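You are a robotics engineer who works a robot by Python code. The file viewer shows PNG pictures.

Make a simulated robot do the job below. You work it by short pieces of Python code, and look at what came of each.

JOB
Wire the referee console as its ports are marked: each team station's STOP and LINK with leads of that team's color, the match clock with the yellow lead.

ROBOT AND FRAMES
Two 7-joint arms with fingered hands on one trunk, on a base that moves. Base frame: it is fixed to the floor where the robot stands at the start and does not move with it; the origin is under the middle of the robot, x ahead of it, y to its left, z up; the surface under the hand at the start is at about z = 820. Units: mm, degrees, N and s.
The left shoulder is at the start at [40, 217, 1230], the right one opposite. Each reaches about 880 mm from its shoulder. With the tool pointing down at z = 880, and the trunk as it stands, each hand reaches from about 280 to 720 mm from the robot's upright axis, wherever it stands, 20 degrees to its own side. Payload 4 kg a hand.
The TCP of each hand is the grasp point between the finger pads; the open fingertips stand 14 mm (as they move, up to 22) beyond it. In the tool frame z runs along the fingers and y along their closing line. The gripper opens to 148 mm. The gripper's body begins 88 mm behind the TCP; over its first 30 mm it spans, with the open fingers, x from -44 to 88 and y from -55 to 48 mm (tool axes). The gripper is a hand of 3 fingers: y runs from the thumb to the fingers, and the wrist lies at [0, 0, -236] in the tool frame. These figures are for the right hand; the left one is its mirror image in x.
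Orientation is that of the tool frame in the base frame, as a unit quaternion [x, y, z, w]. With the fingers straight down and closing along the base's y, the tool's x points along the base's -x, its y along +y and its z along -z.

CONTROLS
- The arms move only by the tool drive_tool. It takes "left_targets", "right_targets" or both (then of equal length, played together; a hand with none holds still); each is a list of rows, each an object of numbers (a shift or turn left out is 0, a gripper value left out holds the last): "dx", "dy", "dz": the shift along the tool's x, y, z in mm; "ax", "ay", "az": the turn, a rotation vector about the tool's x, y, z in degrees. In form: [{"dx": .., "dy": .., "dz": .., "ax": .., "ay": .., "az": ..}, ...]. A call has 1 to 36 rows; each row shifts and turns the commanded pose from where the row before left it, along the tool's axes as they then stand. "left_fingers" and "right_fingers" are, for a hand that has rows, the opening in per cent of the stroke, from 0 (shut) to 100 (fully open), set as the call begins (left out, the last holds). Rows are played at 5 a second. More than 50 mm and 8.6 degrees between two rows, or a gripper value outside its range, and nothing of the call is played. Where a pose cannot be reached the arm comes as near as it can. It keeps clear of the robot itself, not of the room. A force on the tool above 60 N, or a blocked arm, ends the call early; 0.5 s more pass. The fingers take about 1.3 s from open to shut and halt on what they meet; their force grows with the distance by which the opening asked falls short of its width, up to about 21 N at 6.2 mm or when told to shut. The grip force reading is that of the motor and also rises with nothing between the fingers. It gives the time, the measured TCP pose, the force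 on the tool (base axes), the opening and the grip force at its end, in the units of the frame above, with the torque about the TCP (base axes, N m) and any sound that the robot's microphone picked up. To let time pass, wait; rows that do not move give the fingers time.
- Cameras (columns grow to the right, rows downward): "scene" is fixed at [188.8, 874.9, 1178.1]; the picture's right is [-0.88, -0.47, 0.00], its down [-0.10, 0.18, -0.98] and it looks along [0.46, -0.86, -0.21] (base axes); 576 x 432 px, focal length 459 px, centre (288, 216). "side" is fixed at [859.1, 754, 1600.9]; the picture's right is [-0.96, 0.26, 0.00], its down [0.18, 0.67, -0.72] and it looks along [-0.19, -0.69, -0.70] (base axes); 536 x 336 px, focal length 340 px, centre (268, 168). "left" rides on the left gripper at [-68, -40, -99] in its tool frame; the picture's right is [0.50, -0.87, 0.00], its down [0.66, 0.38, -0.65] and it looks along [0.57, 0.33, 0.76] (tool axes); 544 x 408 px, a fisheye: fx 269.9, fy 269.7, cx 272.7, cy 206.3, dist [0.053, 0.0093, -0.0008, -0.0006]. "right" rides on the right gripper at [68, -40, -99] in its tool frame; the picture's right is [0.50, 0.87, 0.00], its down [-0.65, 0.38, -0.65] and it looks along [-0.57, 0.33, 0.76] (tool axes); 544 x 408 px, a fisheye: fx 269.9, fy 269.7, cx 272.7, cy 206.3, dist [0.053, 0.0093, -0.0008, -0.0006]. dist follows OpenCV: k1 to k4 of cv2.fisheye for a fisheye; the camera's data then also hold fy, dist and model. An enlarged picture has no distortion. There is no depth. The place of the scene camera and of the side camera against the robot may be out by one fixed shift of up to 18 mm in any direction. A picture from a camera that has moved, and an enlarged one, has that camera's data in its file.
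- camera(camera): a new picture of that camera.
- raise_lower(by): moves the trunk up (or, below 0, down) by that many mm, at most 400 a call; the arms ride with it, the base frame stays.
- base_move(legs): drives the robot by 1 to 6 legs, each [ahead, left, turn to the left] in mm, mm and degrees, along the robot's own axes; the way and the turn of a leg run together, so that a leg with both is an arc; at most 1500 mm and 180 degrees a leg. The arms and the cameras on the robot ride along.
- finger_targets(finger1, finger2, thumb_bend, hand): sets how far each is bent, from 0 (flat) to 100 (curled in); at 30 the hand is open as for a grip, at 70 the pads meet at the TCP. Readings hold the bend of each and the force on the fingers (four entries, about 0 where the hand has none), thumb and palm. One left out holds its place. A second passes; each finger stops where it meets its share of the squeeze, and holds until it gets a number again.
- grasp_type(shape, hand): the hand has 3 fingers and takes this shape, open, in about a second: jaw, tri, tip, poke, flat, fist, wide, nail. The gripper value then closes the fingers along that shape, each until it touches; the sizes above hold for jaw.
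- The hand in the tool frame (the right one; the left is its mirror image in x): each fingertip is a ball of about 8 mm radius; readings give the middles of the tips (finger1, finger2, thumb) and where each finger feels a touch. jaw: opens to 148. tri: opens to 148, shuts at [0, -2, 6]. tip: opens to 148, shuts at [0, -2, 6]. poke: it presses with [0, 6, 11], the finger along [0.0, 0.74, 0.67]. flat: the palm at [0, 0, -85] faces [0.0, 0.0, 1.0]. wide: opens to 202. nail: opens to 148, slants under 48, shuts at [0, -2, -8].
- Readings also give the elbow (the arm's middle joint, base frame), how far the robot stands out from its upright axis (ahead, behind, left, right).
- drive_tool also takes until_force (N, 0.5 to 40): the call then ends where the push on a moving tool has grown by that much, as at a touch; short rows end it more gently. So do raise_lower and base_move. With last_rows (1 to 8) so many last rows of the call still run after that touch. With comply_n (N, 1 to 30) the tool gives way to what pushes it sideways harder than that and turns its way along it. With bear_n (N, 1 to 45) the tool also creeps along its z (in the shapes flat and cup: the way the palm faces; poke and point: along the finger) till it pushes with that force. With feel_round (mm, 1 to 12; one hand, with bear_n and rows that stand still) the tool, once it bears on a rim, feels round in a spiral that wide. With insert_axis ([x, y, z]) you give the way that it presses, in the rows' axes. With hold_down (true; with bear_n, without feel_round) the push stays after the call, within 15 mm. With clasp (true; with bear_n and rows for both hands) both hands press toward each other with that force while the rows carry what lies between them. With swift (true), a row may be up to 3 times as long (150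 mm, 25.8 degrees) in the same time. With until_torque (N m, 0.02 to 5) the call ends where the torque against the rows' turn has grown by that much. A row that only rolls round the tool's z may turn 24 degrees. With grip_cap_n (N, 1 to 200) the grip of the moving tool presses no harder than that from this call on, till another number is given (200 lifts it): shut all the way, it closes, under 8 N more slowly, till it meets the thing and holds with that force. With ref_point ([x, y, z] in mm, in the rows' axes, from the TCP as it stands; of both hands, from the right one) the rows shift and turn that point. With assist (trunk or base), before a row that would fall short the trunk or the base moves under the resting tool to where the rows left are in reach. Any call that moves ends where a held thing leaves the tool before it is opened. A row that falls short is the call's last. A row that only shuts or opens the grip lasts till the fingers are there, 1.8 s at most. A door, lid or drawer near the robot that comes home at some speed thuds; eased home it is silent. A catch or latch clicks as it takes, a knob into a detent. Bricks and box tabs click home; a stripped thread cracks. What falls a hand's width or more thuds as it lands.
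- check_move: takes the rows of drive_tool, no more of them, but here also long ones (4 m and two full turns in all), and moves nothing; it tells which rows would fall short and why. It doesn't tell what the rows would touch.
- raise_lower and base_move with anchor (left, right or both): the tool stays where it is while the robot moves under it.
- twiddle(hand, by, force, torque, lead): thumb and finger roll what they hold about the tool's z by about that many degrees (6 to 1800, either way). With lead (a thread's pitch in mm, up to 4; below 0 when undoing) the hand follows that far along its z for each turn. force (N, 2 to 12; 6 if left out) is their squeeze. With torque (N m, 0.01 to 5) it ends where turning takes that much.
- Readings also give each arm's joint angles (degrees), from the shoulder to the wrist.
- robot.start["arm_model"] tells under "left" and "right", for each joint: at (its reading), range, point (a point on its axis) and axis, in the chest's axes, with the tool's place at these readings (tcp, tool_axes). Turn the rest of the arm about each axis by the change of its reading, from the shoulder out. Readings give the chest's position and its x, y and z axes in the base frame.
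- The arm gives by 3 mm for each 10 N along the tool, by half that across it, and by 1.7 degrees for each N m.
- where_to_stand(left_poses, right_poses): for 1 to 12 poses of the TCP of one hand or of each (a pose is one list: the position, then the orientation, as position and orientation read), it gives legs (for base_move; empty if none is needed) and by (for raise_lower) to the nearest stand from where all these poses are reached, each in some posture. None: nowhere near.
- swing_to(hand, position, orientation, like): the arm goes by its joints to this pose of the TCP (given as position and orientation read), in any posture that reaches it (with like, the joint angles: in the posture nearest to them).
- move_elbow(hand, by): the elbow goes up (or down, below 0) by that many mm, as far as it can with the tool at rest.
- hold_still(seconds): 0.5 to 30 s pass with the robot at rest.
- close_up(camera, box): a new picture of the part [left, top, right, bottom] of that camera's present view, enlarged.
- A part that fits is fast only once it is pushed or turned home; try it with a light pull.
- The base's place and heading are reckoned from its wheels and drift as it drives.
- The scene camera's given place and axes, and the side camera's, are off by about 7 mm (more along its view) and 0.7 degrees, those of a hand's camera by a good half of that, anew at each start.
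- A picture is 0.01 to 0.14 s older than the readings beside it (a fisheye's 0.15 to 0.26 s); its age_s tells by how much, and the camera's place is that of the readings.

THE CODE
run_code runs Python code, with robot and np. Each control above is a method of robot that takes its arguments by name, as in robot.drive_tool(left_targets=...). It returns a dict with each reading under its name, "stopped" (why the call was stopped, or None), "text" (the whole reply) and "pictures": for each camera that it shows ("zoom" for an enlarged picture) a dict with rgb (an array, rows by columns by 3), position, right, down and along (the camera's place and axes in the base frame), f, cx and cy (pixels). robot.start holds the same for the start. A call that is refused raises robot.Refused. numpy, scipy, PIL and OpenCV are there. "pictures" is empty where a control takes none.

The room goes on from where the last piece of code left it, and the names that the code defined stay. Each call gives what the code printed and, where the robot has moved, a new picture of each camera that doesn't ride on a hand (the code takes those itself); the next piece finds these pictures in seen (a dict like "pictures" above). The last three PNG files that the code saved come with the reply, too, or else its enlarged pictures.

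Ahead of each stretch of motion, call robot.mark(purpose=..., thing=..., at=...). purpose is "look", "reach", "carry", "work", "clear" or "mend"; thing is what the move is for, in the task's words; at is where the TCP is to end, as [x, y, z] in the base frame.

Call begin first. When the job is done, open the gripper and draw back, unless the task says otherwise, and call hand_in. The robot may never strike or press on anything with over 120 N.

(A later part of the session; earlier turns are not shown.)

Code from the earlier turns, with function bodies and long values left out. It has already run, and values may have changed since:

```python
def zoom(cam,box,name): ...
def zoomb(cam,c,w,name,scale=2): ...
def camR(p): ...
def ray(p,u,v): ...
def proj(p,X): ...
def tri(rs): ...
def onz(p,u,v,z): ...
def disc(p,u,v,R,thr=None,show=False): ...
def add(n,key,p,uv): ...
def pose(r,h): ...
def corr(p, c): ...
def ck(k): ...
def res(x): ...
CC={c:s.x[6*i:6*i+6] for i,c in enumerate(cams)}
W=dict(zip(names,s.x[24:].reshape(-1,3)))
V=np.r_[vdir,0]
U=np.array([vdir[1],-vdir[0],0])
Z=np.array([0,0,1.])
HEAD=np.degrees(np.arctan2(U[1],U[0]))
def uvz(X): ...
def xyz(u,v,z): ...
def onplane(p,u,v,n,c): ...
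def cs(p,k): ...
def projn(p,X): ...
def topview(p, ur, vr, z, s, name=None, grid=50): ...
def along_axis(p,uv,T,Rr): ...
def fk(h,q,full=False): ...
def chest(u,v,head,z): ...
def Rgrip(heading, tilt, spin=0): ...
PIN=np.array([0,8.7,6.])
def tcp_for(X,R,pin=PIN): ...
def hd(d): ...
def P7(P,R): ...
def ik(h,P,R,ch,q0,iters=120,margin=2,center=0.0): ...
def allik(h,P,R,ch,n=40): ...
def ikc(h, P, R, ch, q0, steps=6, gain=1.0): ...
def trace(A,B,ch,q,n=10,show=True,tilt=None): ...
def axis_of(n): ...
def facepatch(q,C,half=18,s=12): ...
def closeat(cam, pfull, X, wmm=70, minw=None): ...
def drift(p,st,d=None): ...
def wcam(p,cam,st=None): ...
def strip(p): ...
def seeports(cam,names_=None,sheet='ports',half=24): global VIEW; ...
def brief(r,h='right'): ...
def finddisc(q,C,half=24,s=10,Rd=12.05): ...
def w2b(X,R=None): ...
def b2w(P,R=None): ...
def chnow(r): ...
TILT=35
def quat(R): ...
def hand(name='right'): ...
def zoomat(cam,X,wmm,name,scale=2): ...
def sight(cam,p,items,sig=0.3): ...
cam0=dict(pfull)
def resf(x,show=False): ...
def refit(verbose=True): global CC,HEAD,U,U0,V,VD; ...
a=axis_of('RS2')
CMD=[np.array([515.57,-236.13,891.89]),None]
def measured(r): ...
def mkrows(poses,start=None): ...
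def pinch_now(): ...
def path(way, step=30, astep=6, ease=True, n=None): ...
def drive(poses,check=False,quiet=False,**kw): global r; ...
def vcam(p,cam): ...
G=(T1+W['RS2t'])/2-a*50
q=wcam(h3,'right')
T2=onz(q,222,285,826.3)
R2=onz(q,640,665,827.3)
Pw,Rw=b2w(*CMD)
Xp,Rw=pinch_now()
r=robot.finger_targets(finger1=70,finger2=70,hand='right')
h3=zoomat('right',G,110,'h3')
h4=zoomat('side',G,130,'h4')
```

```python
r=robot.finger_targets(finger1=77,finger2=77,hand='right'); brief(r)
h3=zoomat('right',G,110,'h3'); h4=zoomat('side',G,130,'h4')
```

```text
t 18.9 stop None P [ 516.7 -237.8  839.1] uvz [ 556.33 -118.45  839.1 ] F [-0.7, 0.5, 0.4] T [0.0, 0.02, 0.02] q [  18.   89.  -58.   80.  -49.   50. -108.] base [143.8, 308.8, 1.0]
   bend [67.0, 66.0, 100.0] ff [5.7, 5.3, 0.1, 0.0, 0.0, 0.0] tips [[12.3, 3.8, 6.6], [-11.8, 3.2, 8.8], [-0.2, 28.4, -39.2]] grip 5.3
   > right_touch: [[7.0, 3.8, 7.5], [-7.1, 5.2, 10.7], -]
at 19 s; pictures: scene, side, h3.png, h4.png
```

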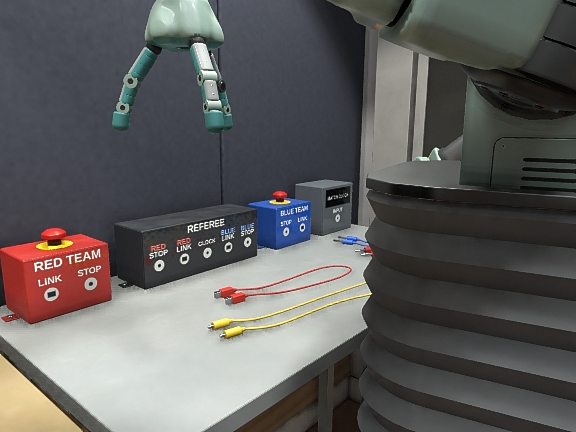

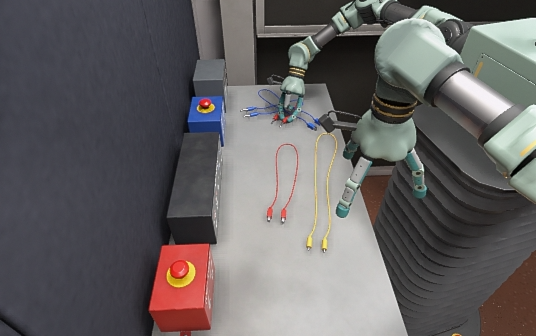

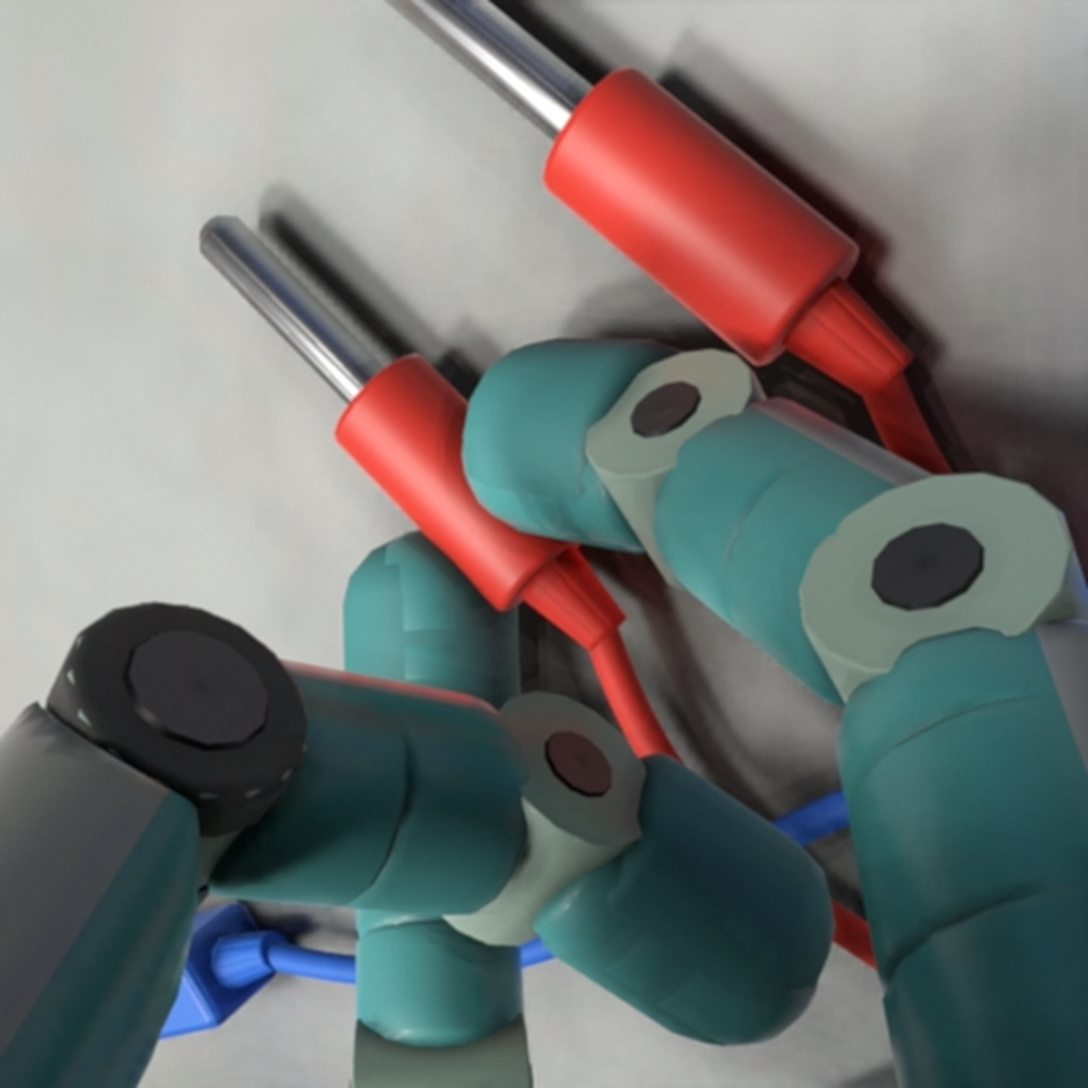

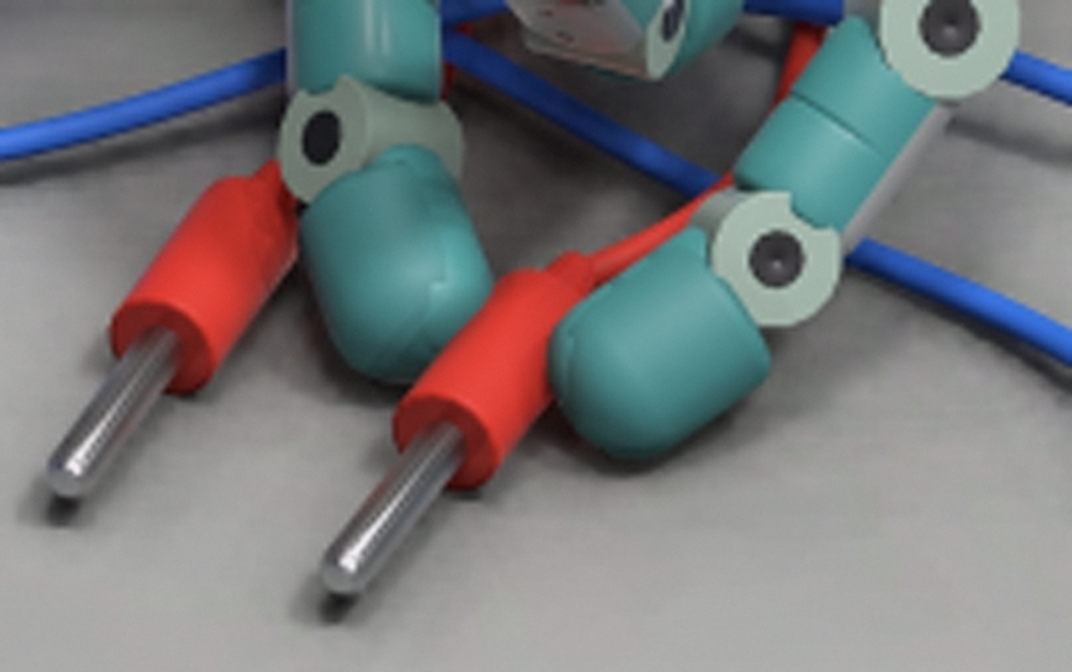

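```python
CMD[:]=measured(r)
Xp,Rw=pinch_now()
robot.mark(purpose='carry',thing='red STOP lead plug',at=list(map(float,w2b(W['cRS']-U*20))))
way=[(Xp+Z*22+a*8,Rw),(xyz(600,-10,885),Rgrip(HEAD+60,TILT))]
ps=path(way,step=8,astep=3)
print(len(ps)); drive(ps,check=True)
drive(ps,until_force=4)
hand(); h4=zoomat('side',xyz(560,-150,830),480,'h4')
```

```text
24
check: every row is in reach
right fingertips at the last pose, as now bent (base frame): [[599.0, -136.0, 888.0], [582.0, -119.0, 886.0], [559.0, -162.0, 911.0]]
t 25.6 stop None P [ 588.9 -129.7  897.2] uvz [603.01   2.87 897.2 ] F [-0.2, -0.5, -0.4] T [0.03, -0.01, -0.03] q [ 28.  85. -49.  99. -85.  50. -61.] base [143.7, 308.8, 1.0]
   bend [67.0, 67.0, 100.0] ff [5.6, 5.2, 0.0, 0.0, 0.1, 0.0] tips [[12.3, 3.8, 6.6], [-11.6, 4.5, 8.2], [-0.2, 28.4, -39.2]] grip 5.1
   > right_touch: [[6.8, 3.7, 7.6], [-6.9, 5.8, 10.1], -]
   > right joints allow a turn about the tool's z of: [230.0, -110.0]
   pinch uvz [600.45  -9.98 886.81] meas-cmd [ 0.46 -0.06  1.8 ] rot [-0.12  0.13 -0.04]
at 26 s; pictures: scene, side, right.png, h4.png
```

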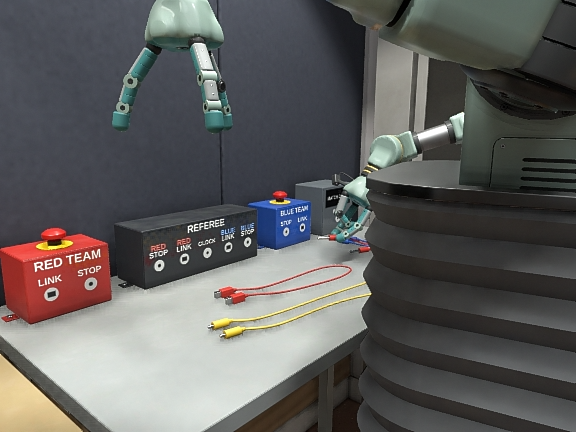

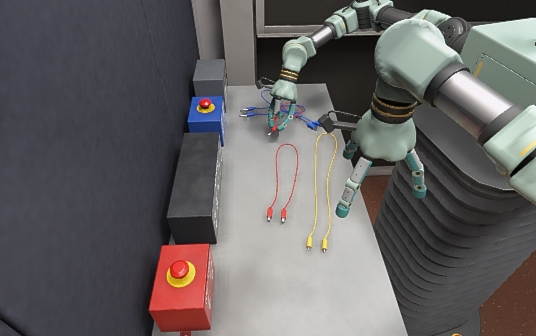

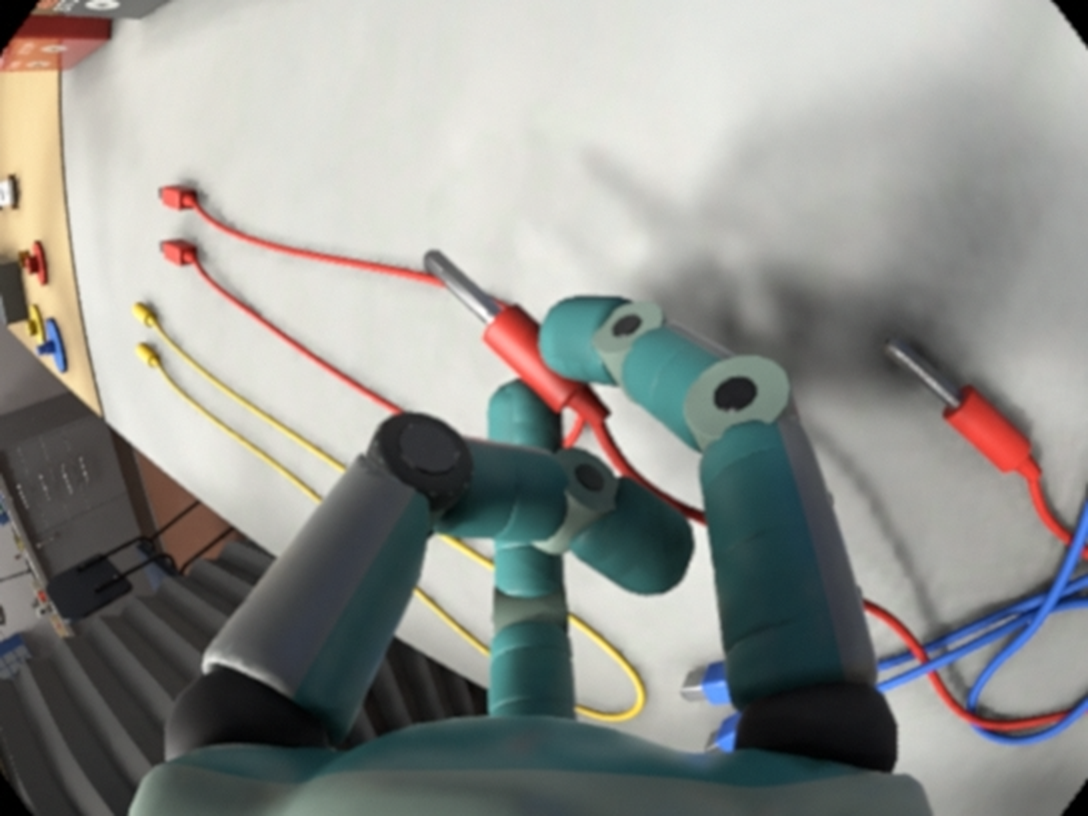

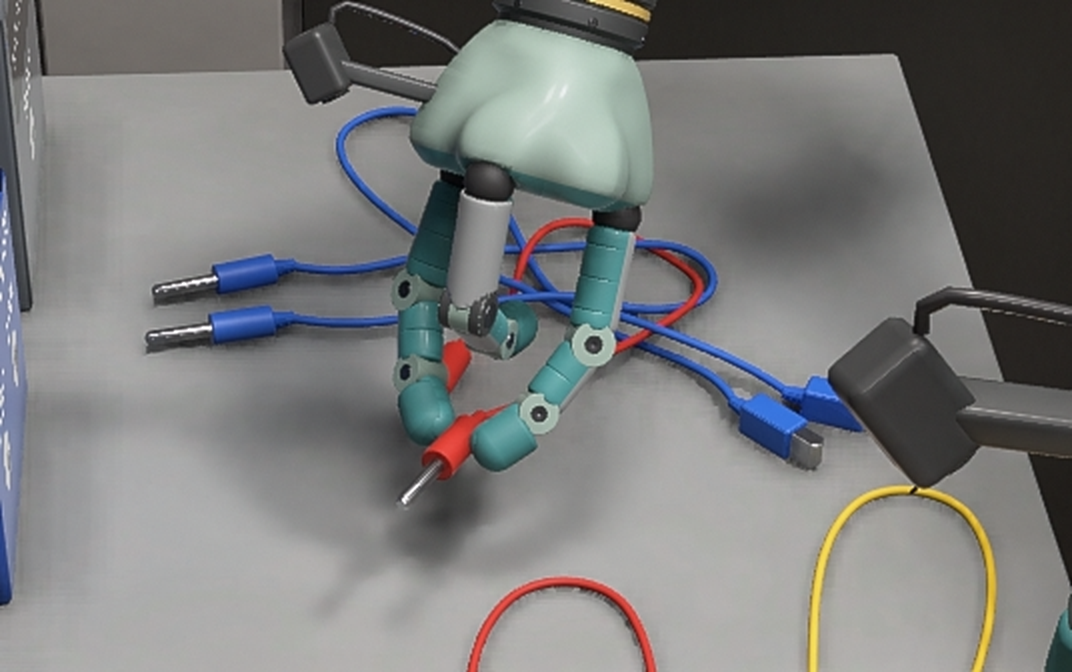

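```python
way=[(xyz(640,150,940),Rgrip(HEAD+45,TILT))]
ps=path(way,step=8,astep=3,ease=False)
print(len(ps)); drive(ps,check=True)
drive(ps,until_force=3)
hand(); h4=zoomat('side',xyz(560,-120,830),520,'h4')
```

```text
22
check: every row is in reach
right fingertips at the last pose, as now bent (base frame): [[671.0, 9.0, 943.0], [658.0, 29.0, 941.0], [625.0, -6.0, 966.0]]
t 33.1 stop None P [662.9  14.9 949.8] uvz [643.42 160.2  949.8 ] F [-1.0, -0.3, -1.2] T [0.02, 0.02, -0.03] q [  45.   66.  -50.  116. -133.   72.   -7.] base [143.7, 308.8, 1.0]
   bend [67.0, 67.0, 100.0] ff [5.2, 4.9, 0.0, 0.0, 0.0, 0.0] tips [[12.3, 3.8, 6.6], [-11.6, 4.5, 8.2], [-0.2, 28.4, -39.2]] grip 5.2
   > right_touch: [[7.0, 4.2, 9.6], [-5.6, 3.9, 9.8], -]
   > right joints allow a turn about the tool's z of: [210.0, -180.0]
   pinch uvz [640.01 148.7  938.93] meas-cmd [-0.25 -1.31 -1.07] rot [ 0.27  0.14 -0.05]
at 35 s; pictures: scene, side, right.png, h4.png
```

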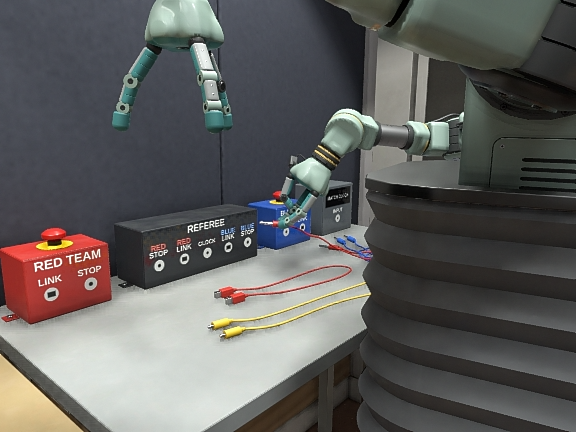

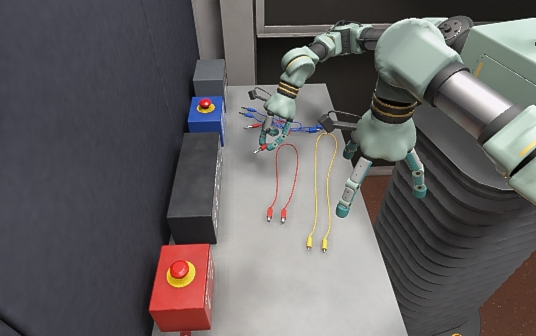

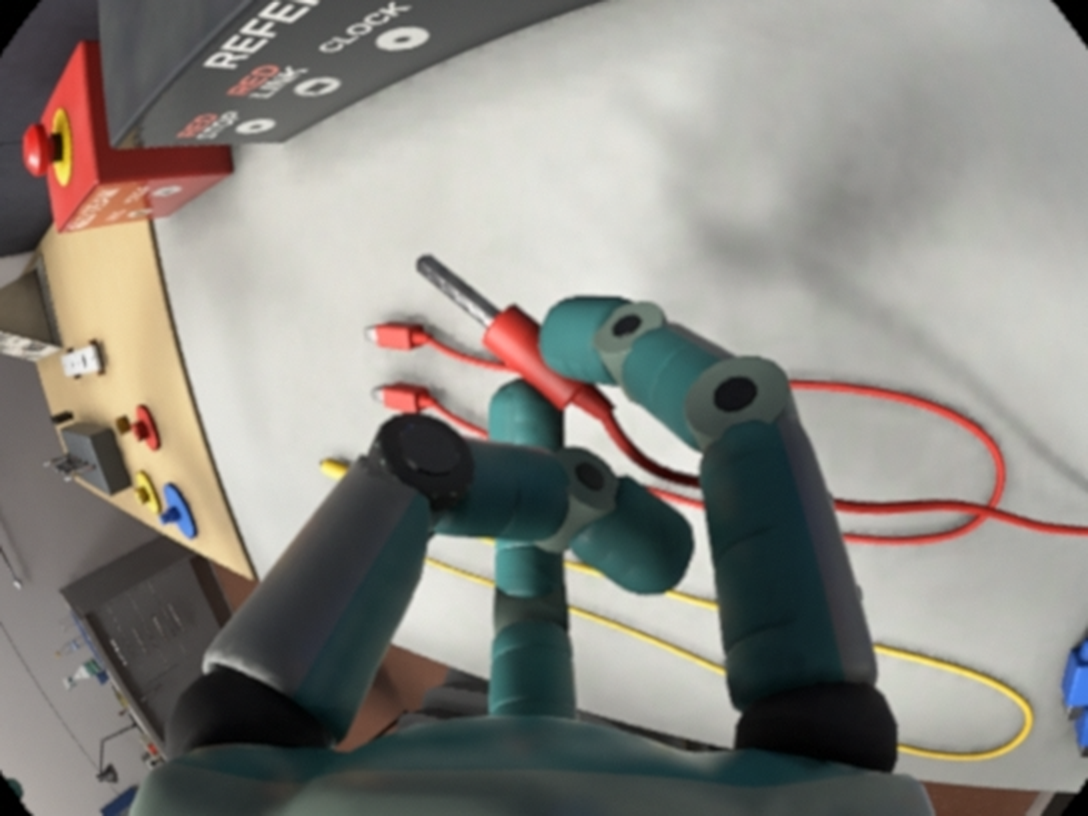

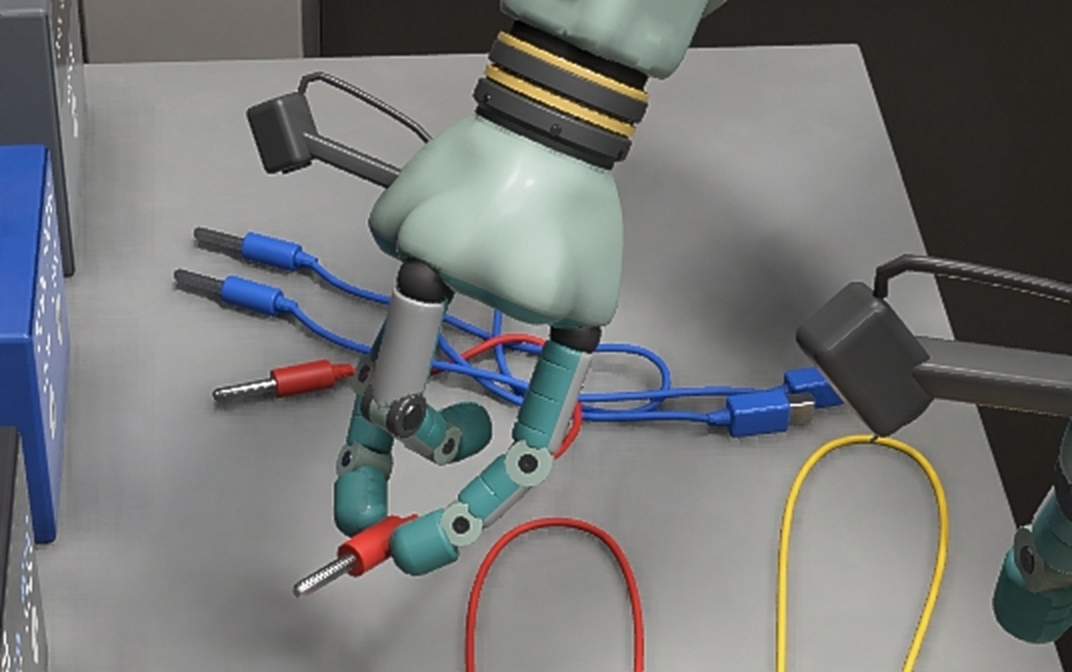

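```python
i1=zoomat('side',xyz(570,-100,830),300,'i1'); i2=zoomat('scene',xyz(620,-60,840),300,'i2')
i3=zoomb('right',(480,290),128,'i3')
```

```text
at 36 s; pictures: i1.png, i2.png, i3.png
```

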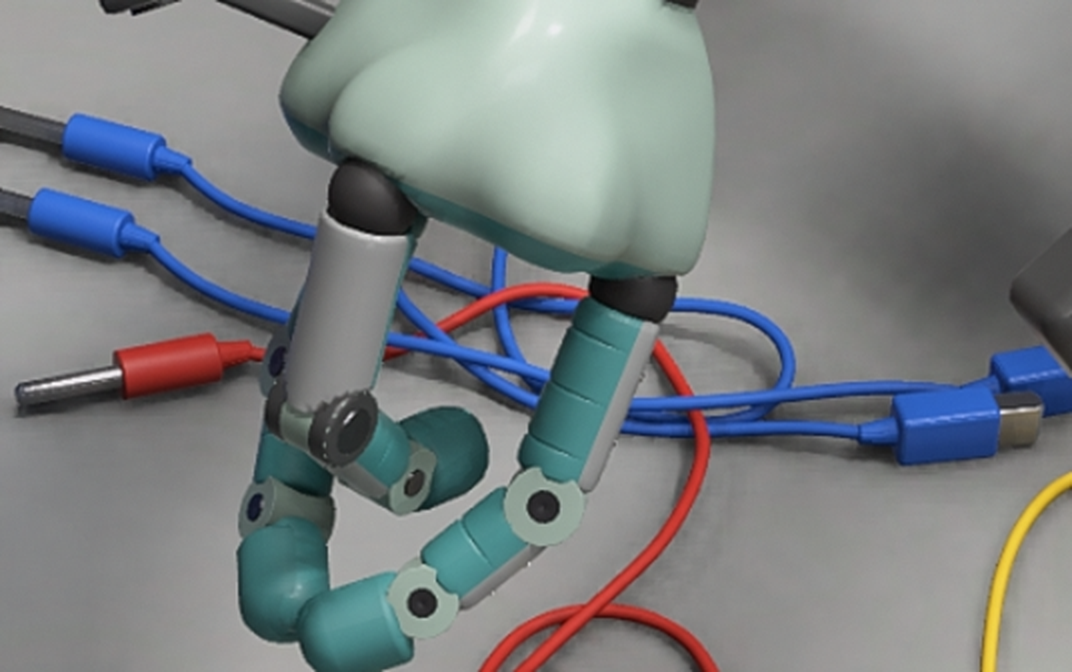

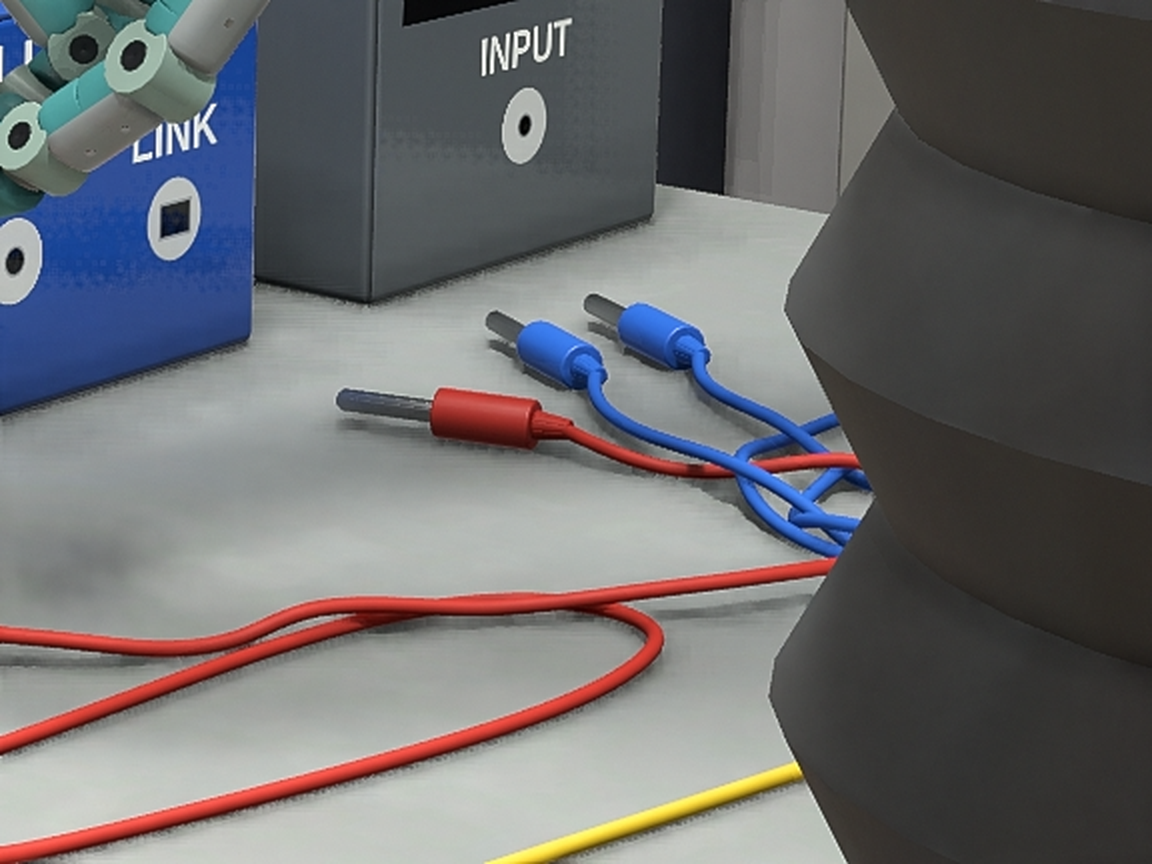

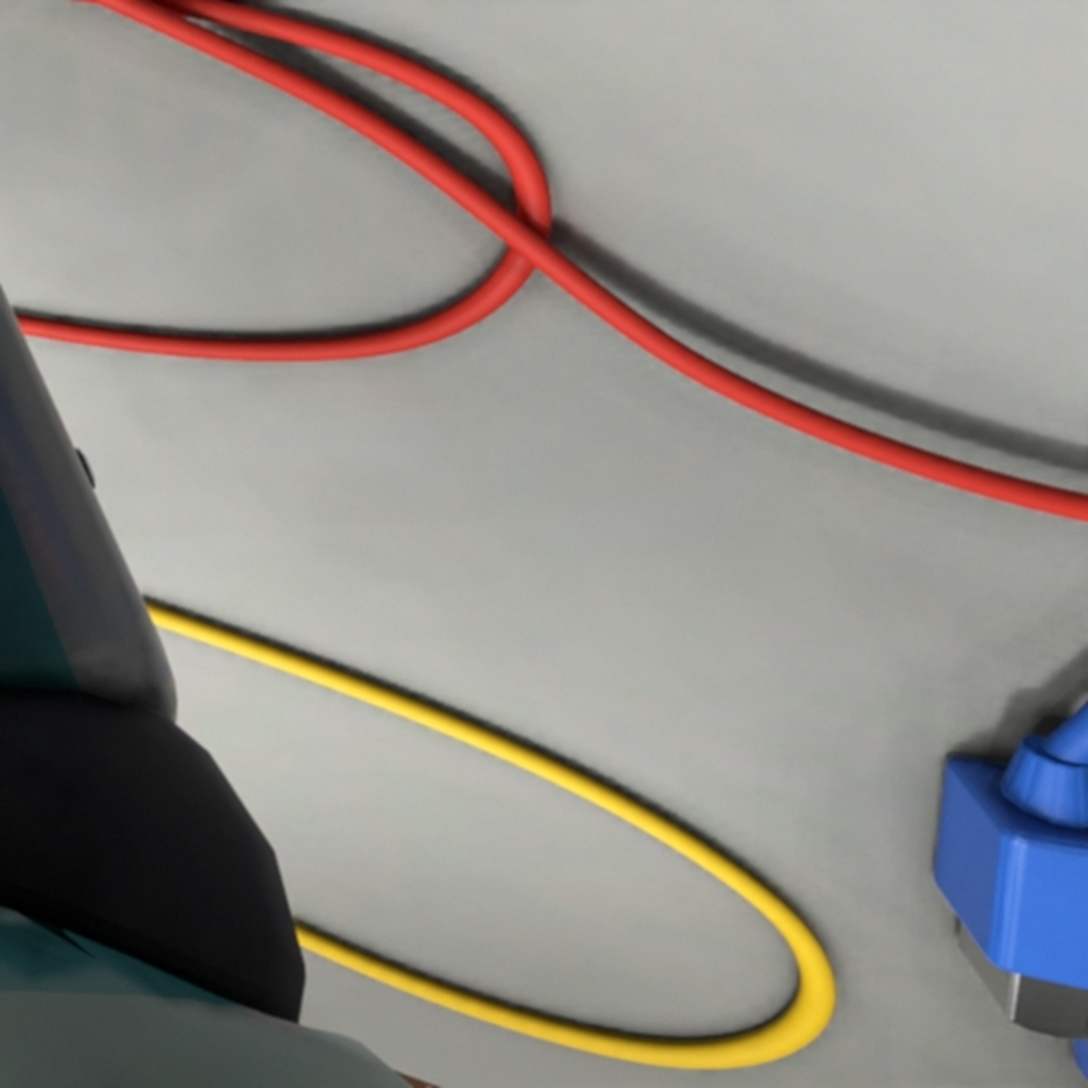

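```python
pf=robot.camera(camera='right')['pictures']['right']
t1=topview(wcam(pf,'right'),(380,820),(-100,500),822,1.6,'top1')
def sidetop(ur,vr,s,name,z=823):
    pf=wcam(robot.camera(camera='side')['pictures']['side'],'side')
    pts=np.array([proj(pf,xyz(u,v,z)) for u in ur for v in vr]); lo=np.maximum(pts.min(0),0); hi=np.minimum(pts.max(0),[536,336])
    p=robot.close_up(camera='side',box=[float(lo[0]),float(lo[1]),float(hi[0]),float(hi[1])])['pictures']['zoom']
    return topview(wcam(p,'side'),ur,vr,z,s,name)
sidetop((380,790),(-300,360),1.6,'top2');
```

```text
at 36 s; pictures: top1.png, top2.png
```

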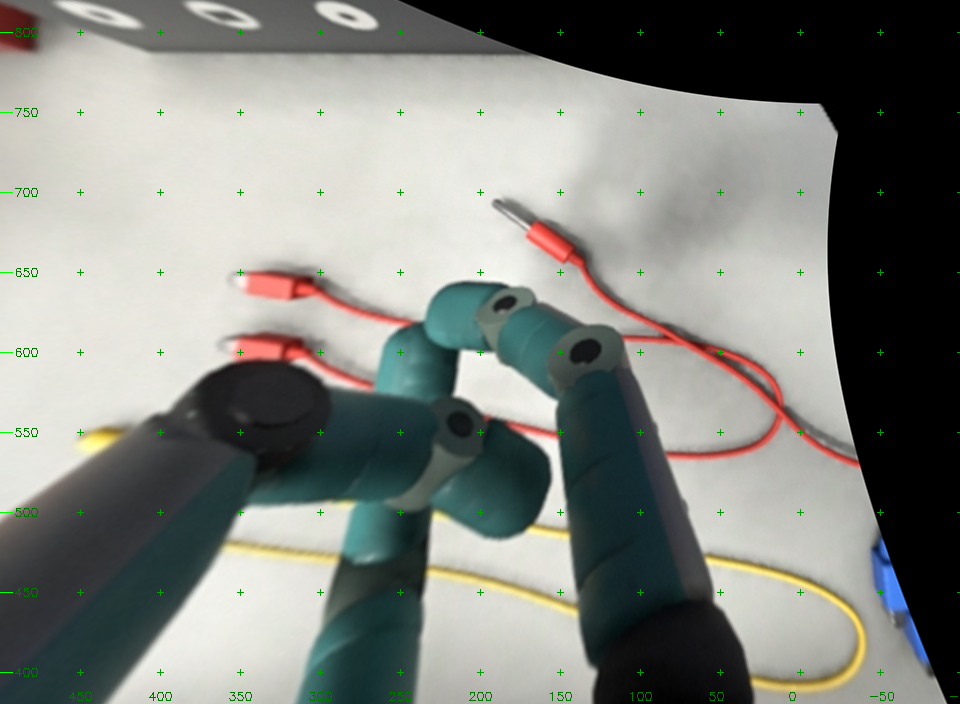

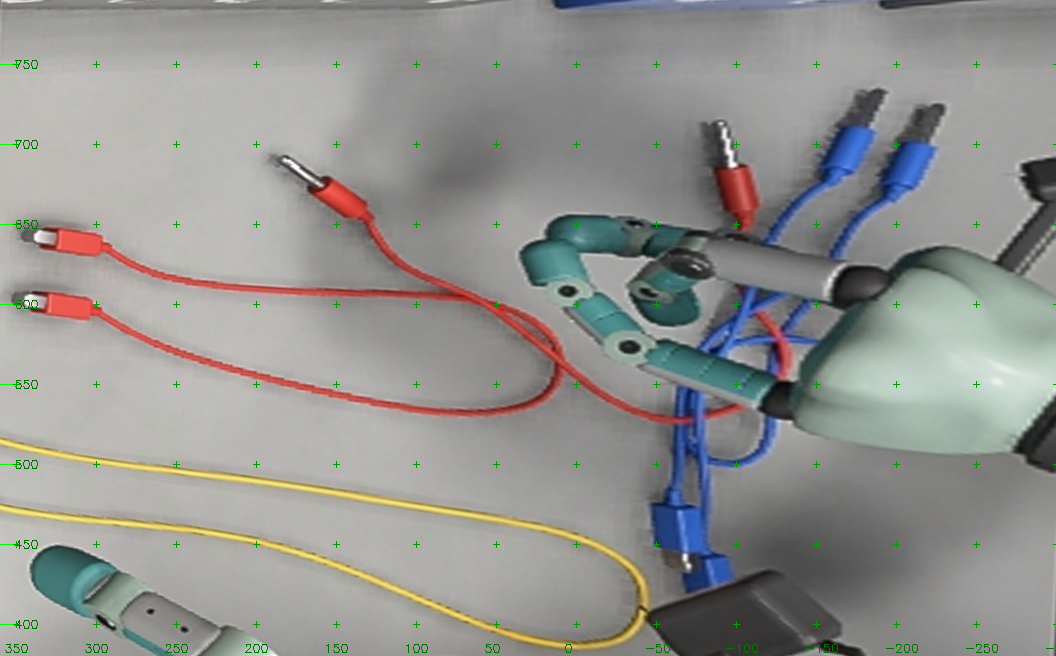

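```python
r=robot.hold_still(seconds=0.5); brief(r)
Xp,Rw=pinch_now()
j1=zoomat('right',Xp,55,'j1'); j2=zoomat('side',Xp,90,'j2'); j3=zoomat('scene',Xp,90,'j3')
```

```text
t 36.5 stop None P [662.8  14.9 949.8] uvz [643.33 160.18 949.8 ] F [0.3, 0.5, -1.2] T [-0.01, 0.01, -0.02] q [  45.   66.  -50.  116. -133.   72.   -7.] base [143.7, 308.8, 1.0]
   bend [70.0, 71.0, 100.0] ff [0.0, 0.1, 0.0, 0.0, 0.0, 0.0] tips [[7.0, 3.4, 4.1], [-5.9, 3.4, 6.6], [0.1, 27.4, -41.3]] grip 0.0
at 37 s; pictures: scene, side, j1.png, j2.png, j3.png
```

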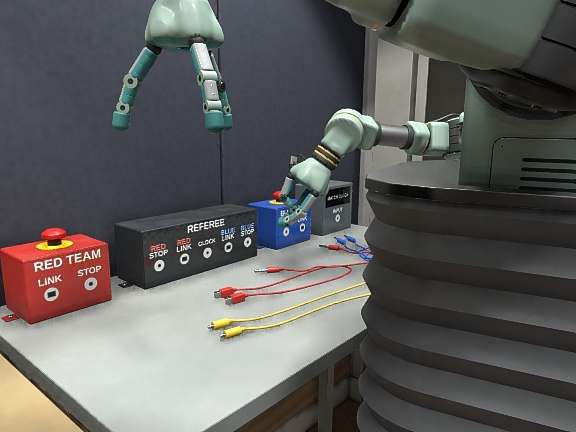

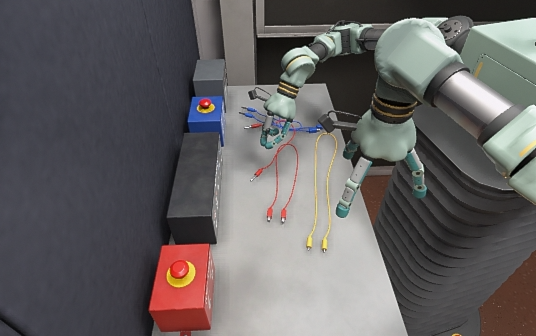

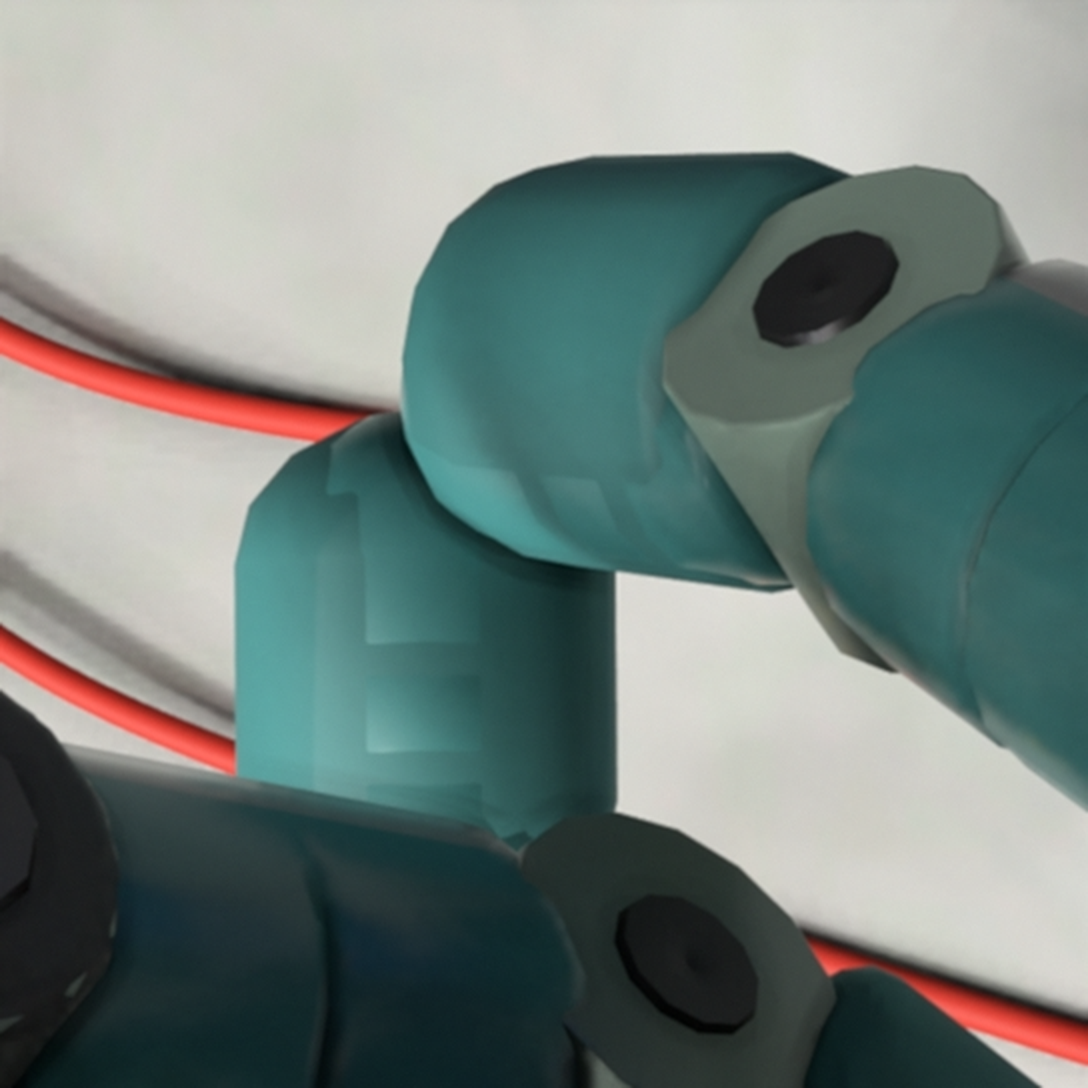

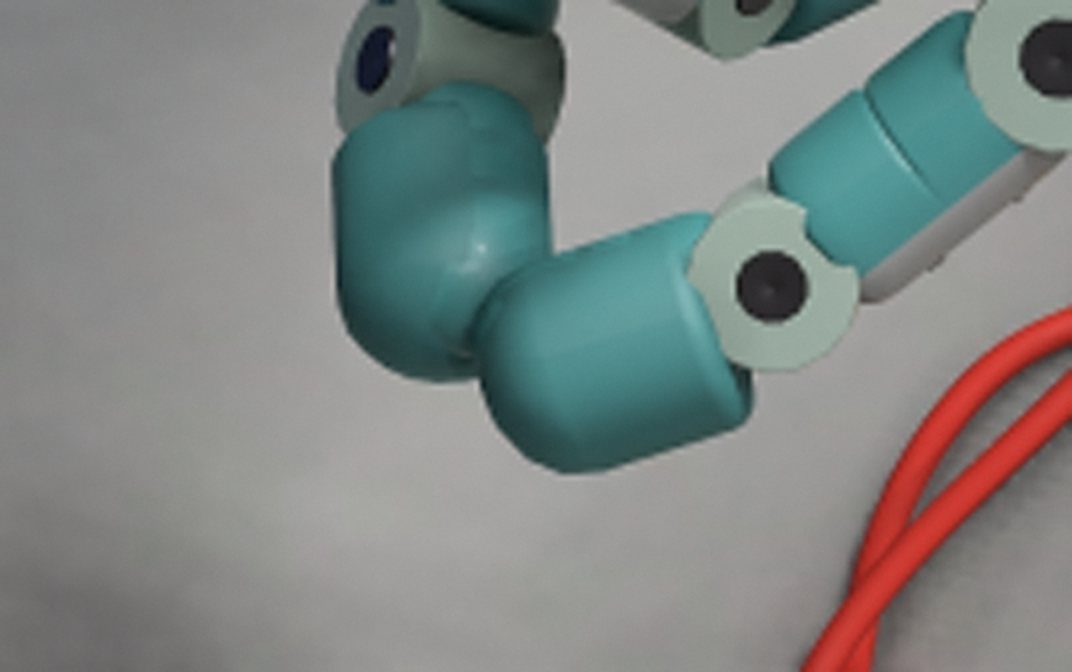

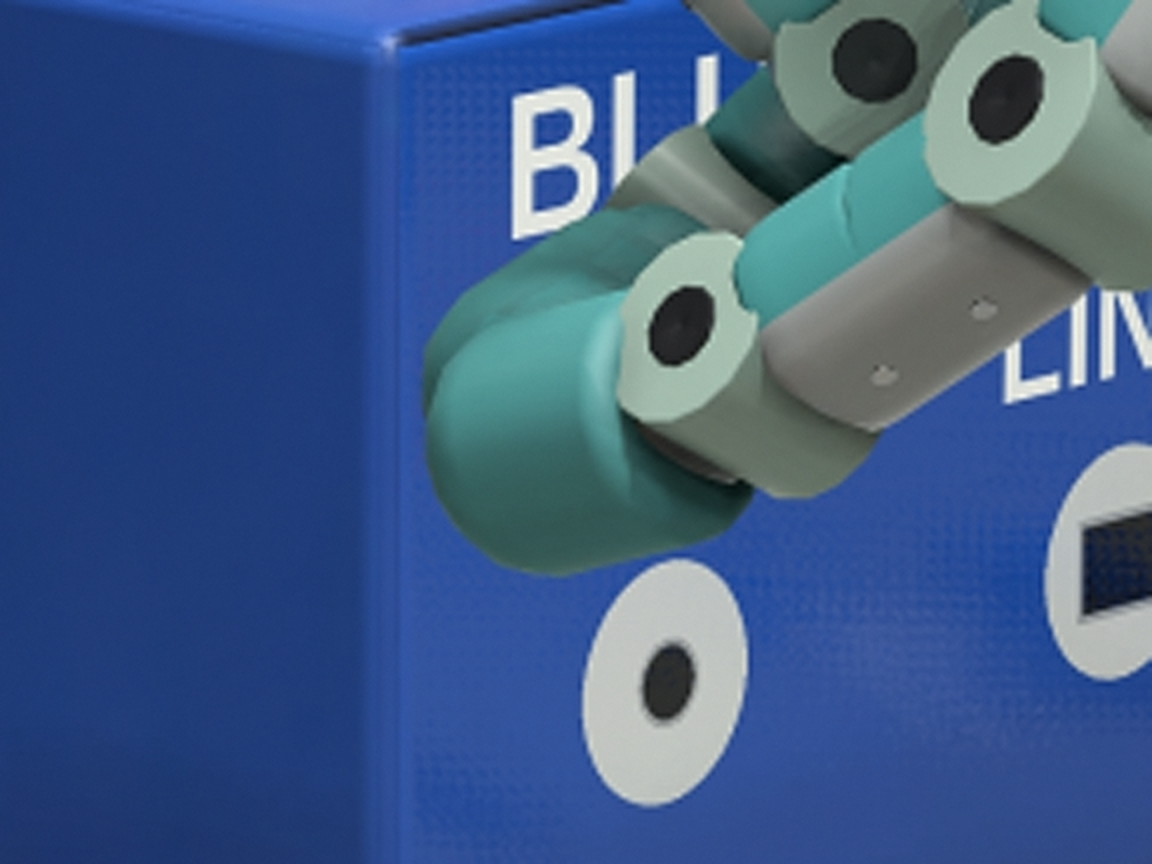

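```python
def x2(p):
    q=dict(p)
    for k in('f','fy','cx','cy'): q[k]=p[k]*2
    return q
pf=robot.camera(camera='right')['pictures']['right']
ch_=wcam(x2(pf),'right'); sd_=wcam(h4,'side')
Pw,Rw=b2w(*measured(r))
for n,a_,b_ in [('tip',(423,262),(296,591)),('shoulder',(500,322),(350,561)),('f1 distal dot',(626,325),(345,459)),('f1 knuckle dot',(735,393),(366,372))]:
    X,e=tri([ray(ch_,*a_),ray(sd_,*b_)]); t=Rw.T@(X-Pw); print(n,t,'down',t@[0,.574,.819],'fwd',t@[0,-.819,.574],e)
ct=corr(cam0,CC['right'])
for n,uvs in [('t25',[(429,257),(499,321),(604,414)]),('t33',[(423,262),(500,322),(604,414)])]:
    for uv in uvs:
        t=onplane(ct,*uv,np.array([1.,0,0]),0.5); print(n,t,'down',round(t@[0,.574,.819],1),'fwd',round(t@[0,-.819,.574],1))
```

```text
tip [  1.25 -35.66  33.89] down 7.290896473702483 fwd 48.658532711392446 [0.3392536713429528, 0.33925367134272316]
shoulder [  1.12 -11.    20.68] down 10.624205815281844 fwd 20.878355865296133 [1.0581428285825594, 1.0581428285826995]
f1 distal dot [30.12  3.83 -9.09] down -5.24821772136599 fwd -8.349987878252438 [0.5831571020093297, 0.5831571020092471]
f1 knuckle dot [ 41.92  10.89 -40.35] down -26.79587941992249 fwd -32.08316764924523 [1.4365936899103726, 1.436593689910345]
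t25 [  0.5  -34.56  40.32] down 13.2 fwd 51.4
t25 [  0.5  -11.02  23.68] down 13.1 fwd 22.6
t25 [ 0.5  20.28  3.6 ] down 14.6 fwd -14.5
t33 [  0.5  -35.57  35.94] down 9.0 fwd 49.8
t33 [  0.5  -10.7   23.42] down 13.0 fwd 22.2
t33 [ 0.5  20.28  3.6 ] down 14.6 fwd -14.5
at 37 s; pictures: none, as the robot has not moved
```

```python
k1=zoomat('side',xyz(680,-160,826),170,'k1'); k2=zoomat('scene',xyz(680,-160,826),150,'k2')
```

```text
at 37 s; pictures: k1.png, k2.png
```

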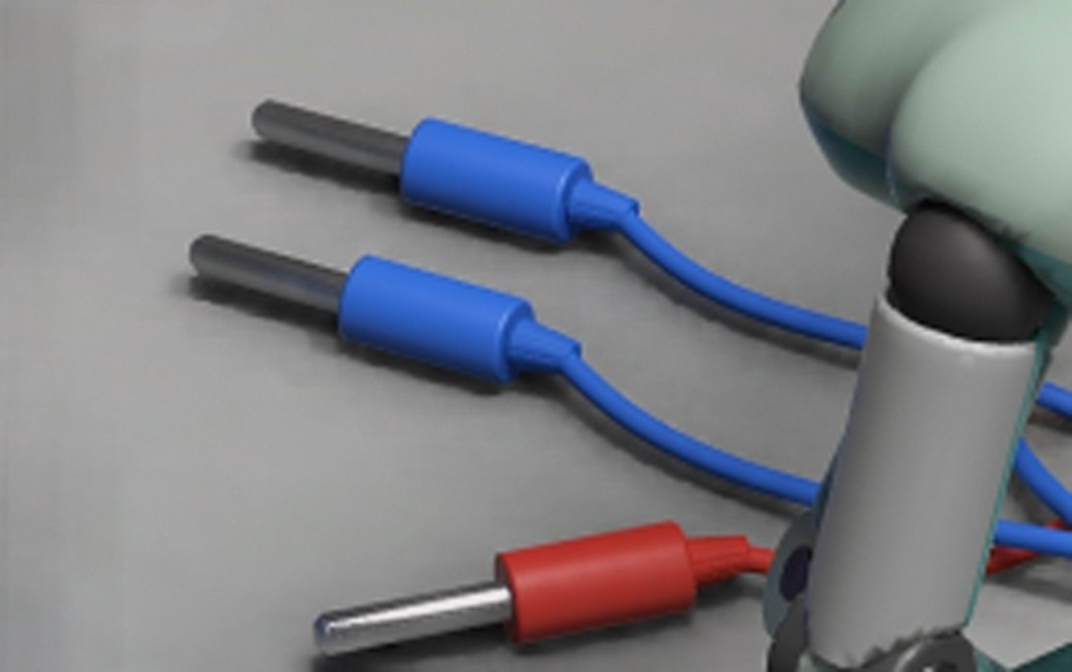

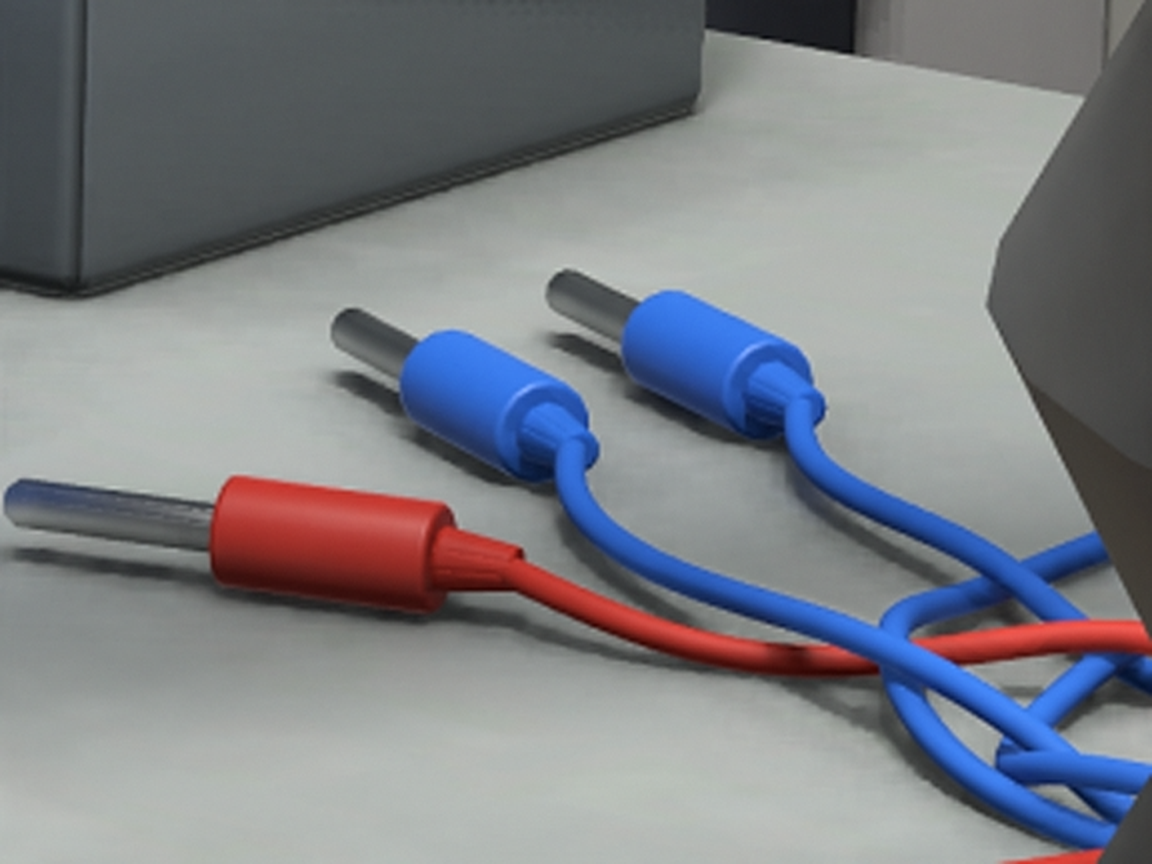

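```python
ZA=826.3
def plugpose(p,cam,tip,rear,z=ZA):
    q=wcam(p,cam); T=onz(q,*tip,z); Rr=onz(q,*rear,z); a=(T-Rr); L=np.linalg.norm(a); a/=L
    print('tip',uvz(T),'heading',round(hd(a)-HEAD,1),'len',round(L,1)); return T,a
T,a=plugpose(k1,'side',(191,249),(575,359))
print(tri([ray(wcam(k1,'side'),191,249),ray(wcam(k2,'scene'),340,321)]),T)
G=T-a*49; G[2]=ZA; RG=Rgrip(hd(a),TILT)
robot.mark(purpose='reach',thing='blue STOP lead plug',at=list(map(float,w2b(G-RG@PIN))))
r=robot.finger_targets(finger1=63,finger2=63,hand='right')
ps=path([(G+Z*75+V*60-U*15,Rgrip(hd(a)+18,TILT)),(G+Z*18,RG)],step=32,astep=6)
print(len(ps)); drive(ps,check=True); drive(ps)
h3=zoomat('right',G,110,'h3'); h4=zoomat('side',G,130,'h4')
```

```text
tip [ 734.4  -185.68  826.3 ] heading -28.3 len 68.5
(array([ 675.92, -341.57,  826.71]), [0.2553138045776793, 0.25531380457768355]) [ 675.65 -342.52  826.3 ]
16
check: every row is in reach
right fingertips at the last pose, as now bent (base frame): [[630.0, -313.0, 844.0], [653.0, -286.0, 844.0], [611.0, -272.0, 871.0]]
t 41.8 stop None P [ 644.4 -302.5  855. ] uvz [ 695.12 -153.51  855.  ] F [0.4, 0.2, 0.8] T [0.02, 0.05, 0.0] q [  28.   72.  -44.   90. -158.   68.   49.] base [143.7, 308.8, 1.0]
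   bend [63.0, 63.0, 100.0] ff [0.0, 0.0, 0.0, 0.1, 0.0, 0.0] tips [[17.6, 10.2, 6.1], [-18.3, 10.0, 6.0], [0.1, 28.4, -38.2]] grip 0.0
   > right joints allow a turn about the tool's z of: [130.0, -240.0]
   pinch uvz [ 690.67 -163.12  844.33] meas-cmd [-0.74 -0.58  0.02] rot [ 0.18 -0.03  0.11]
at 42 s; pictures: scene, side, h3.png, h4.png
```

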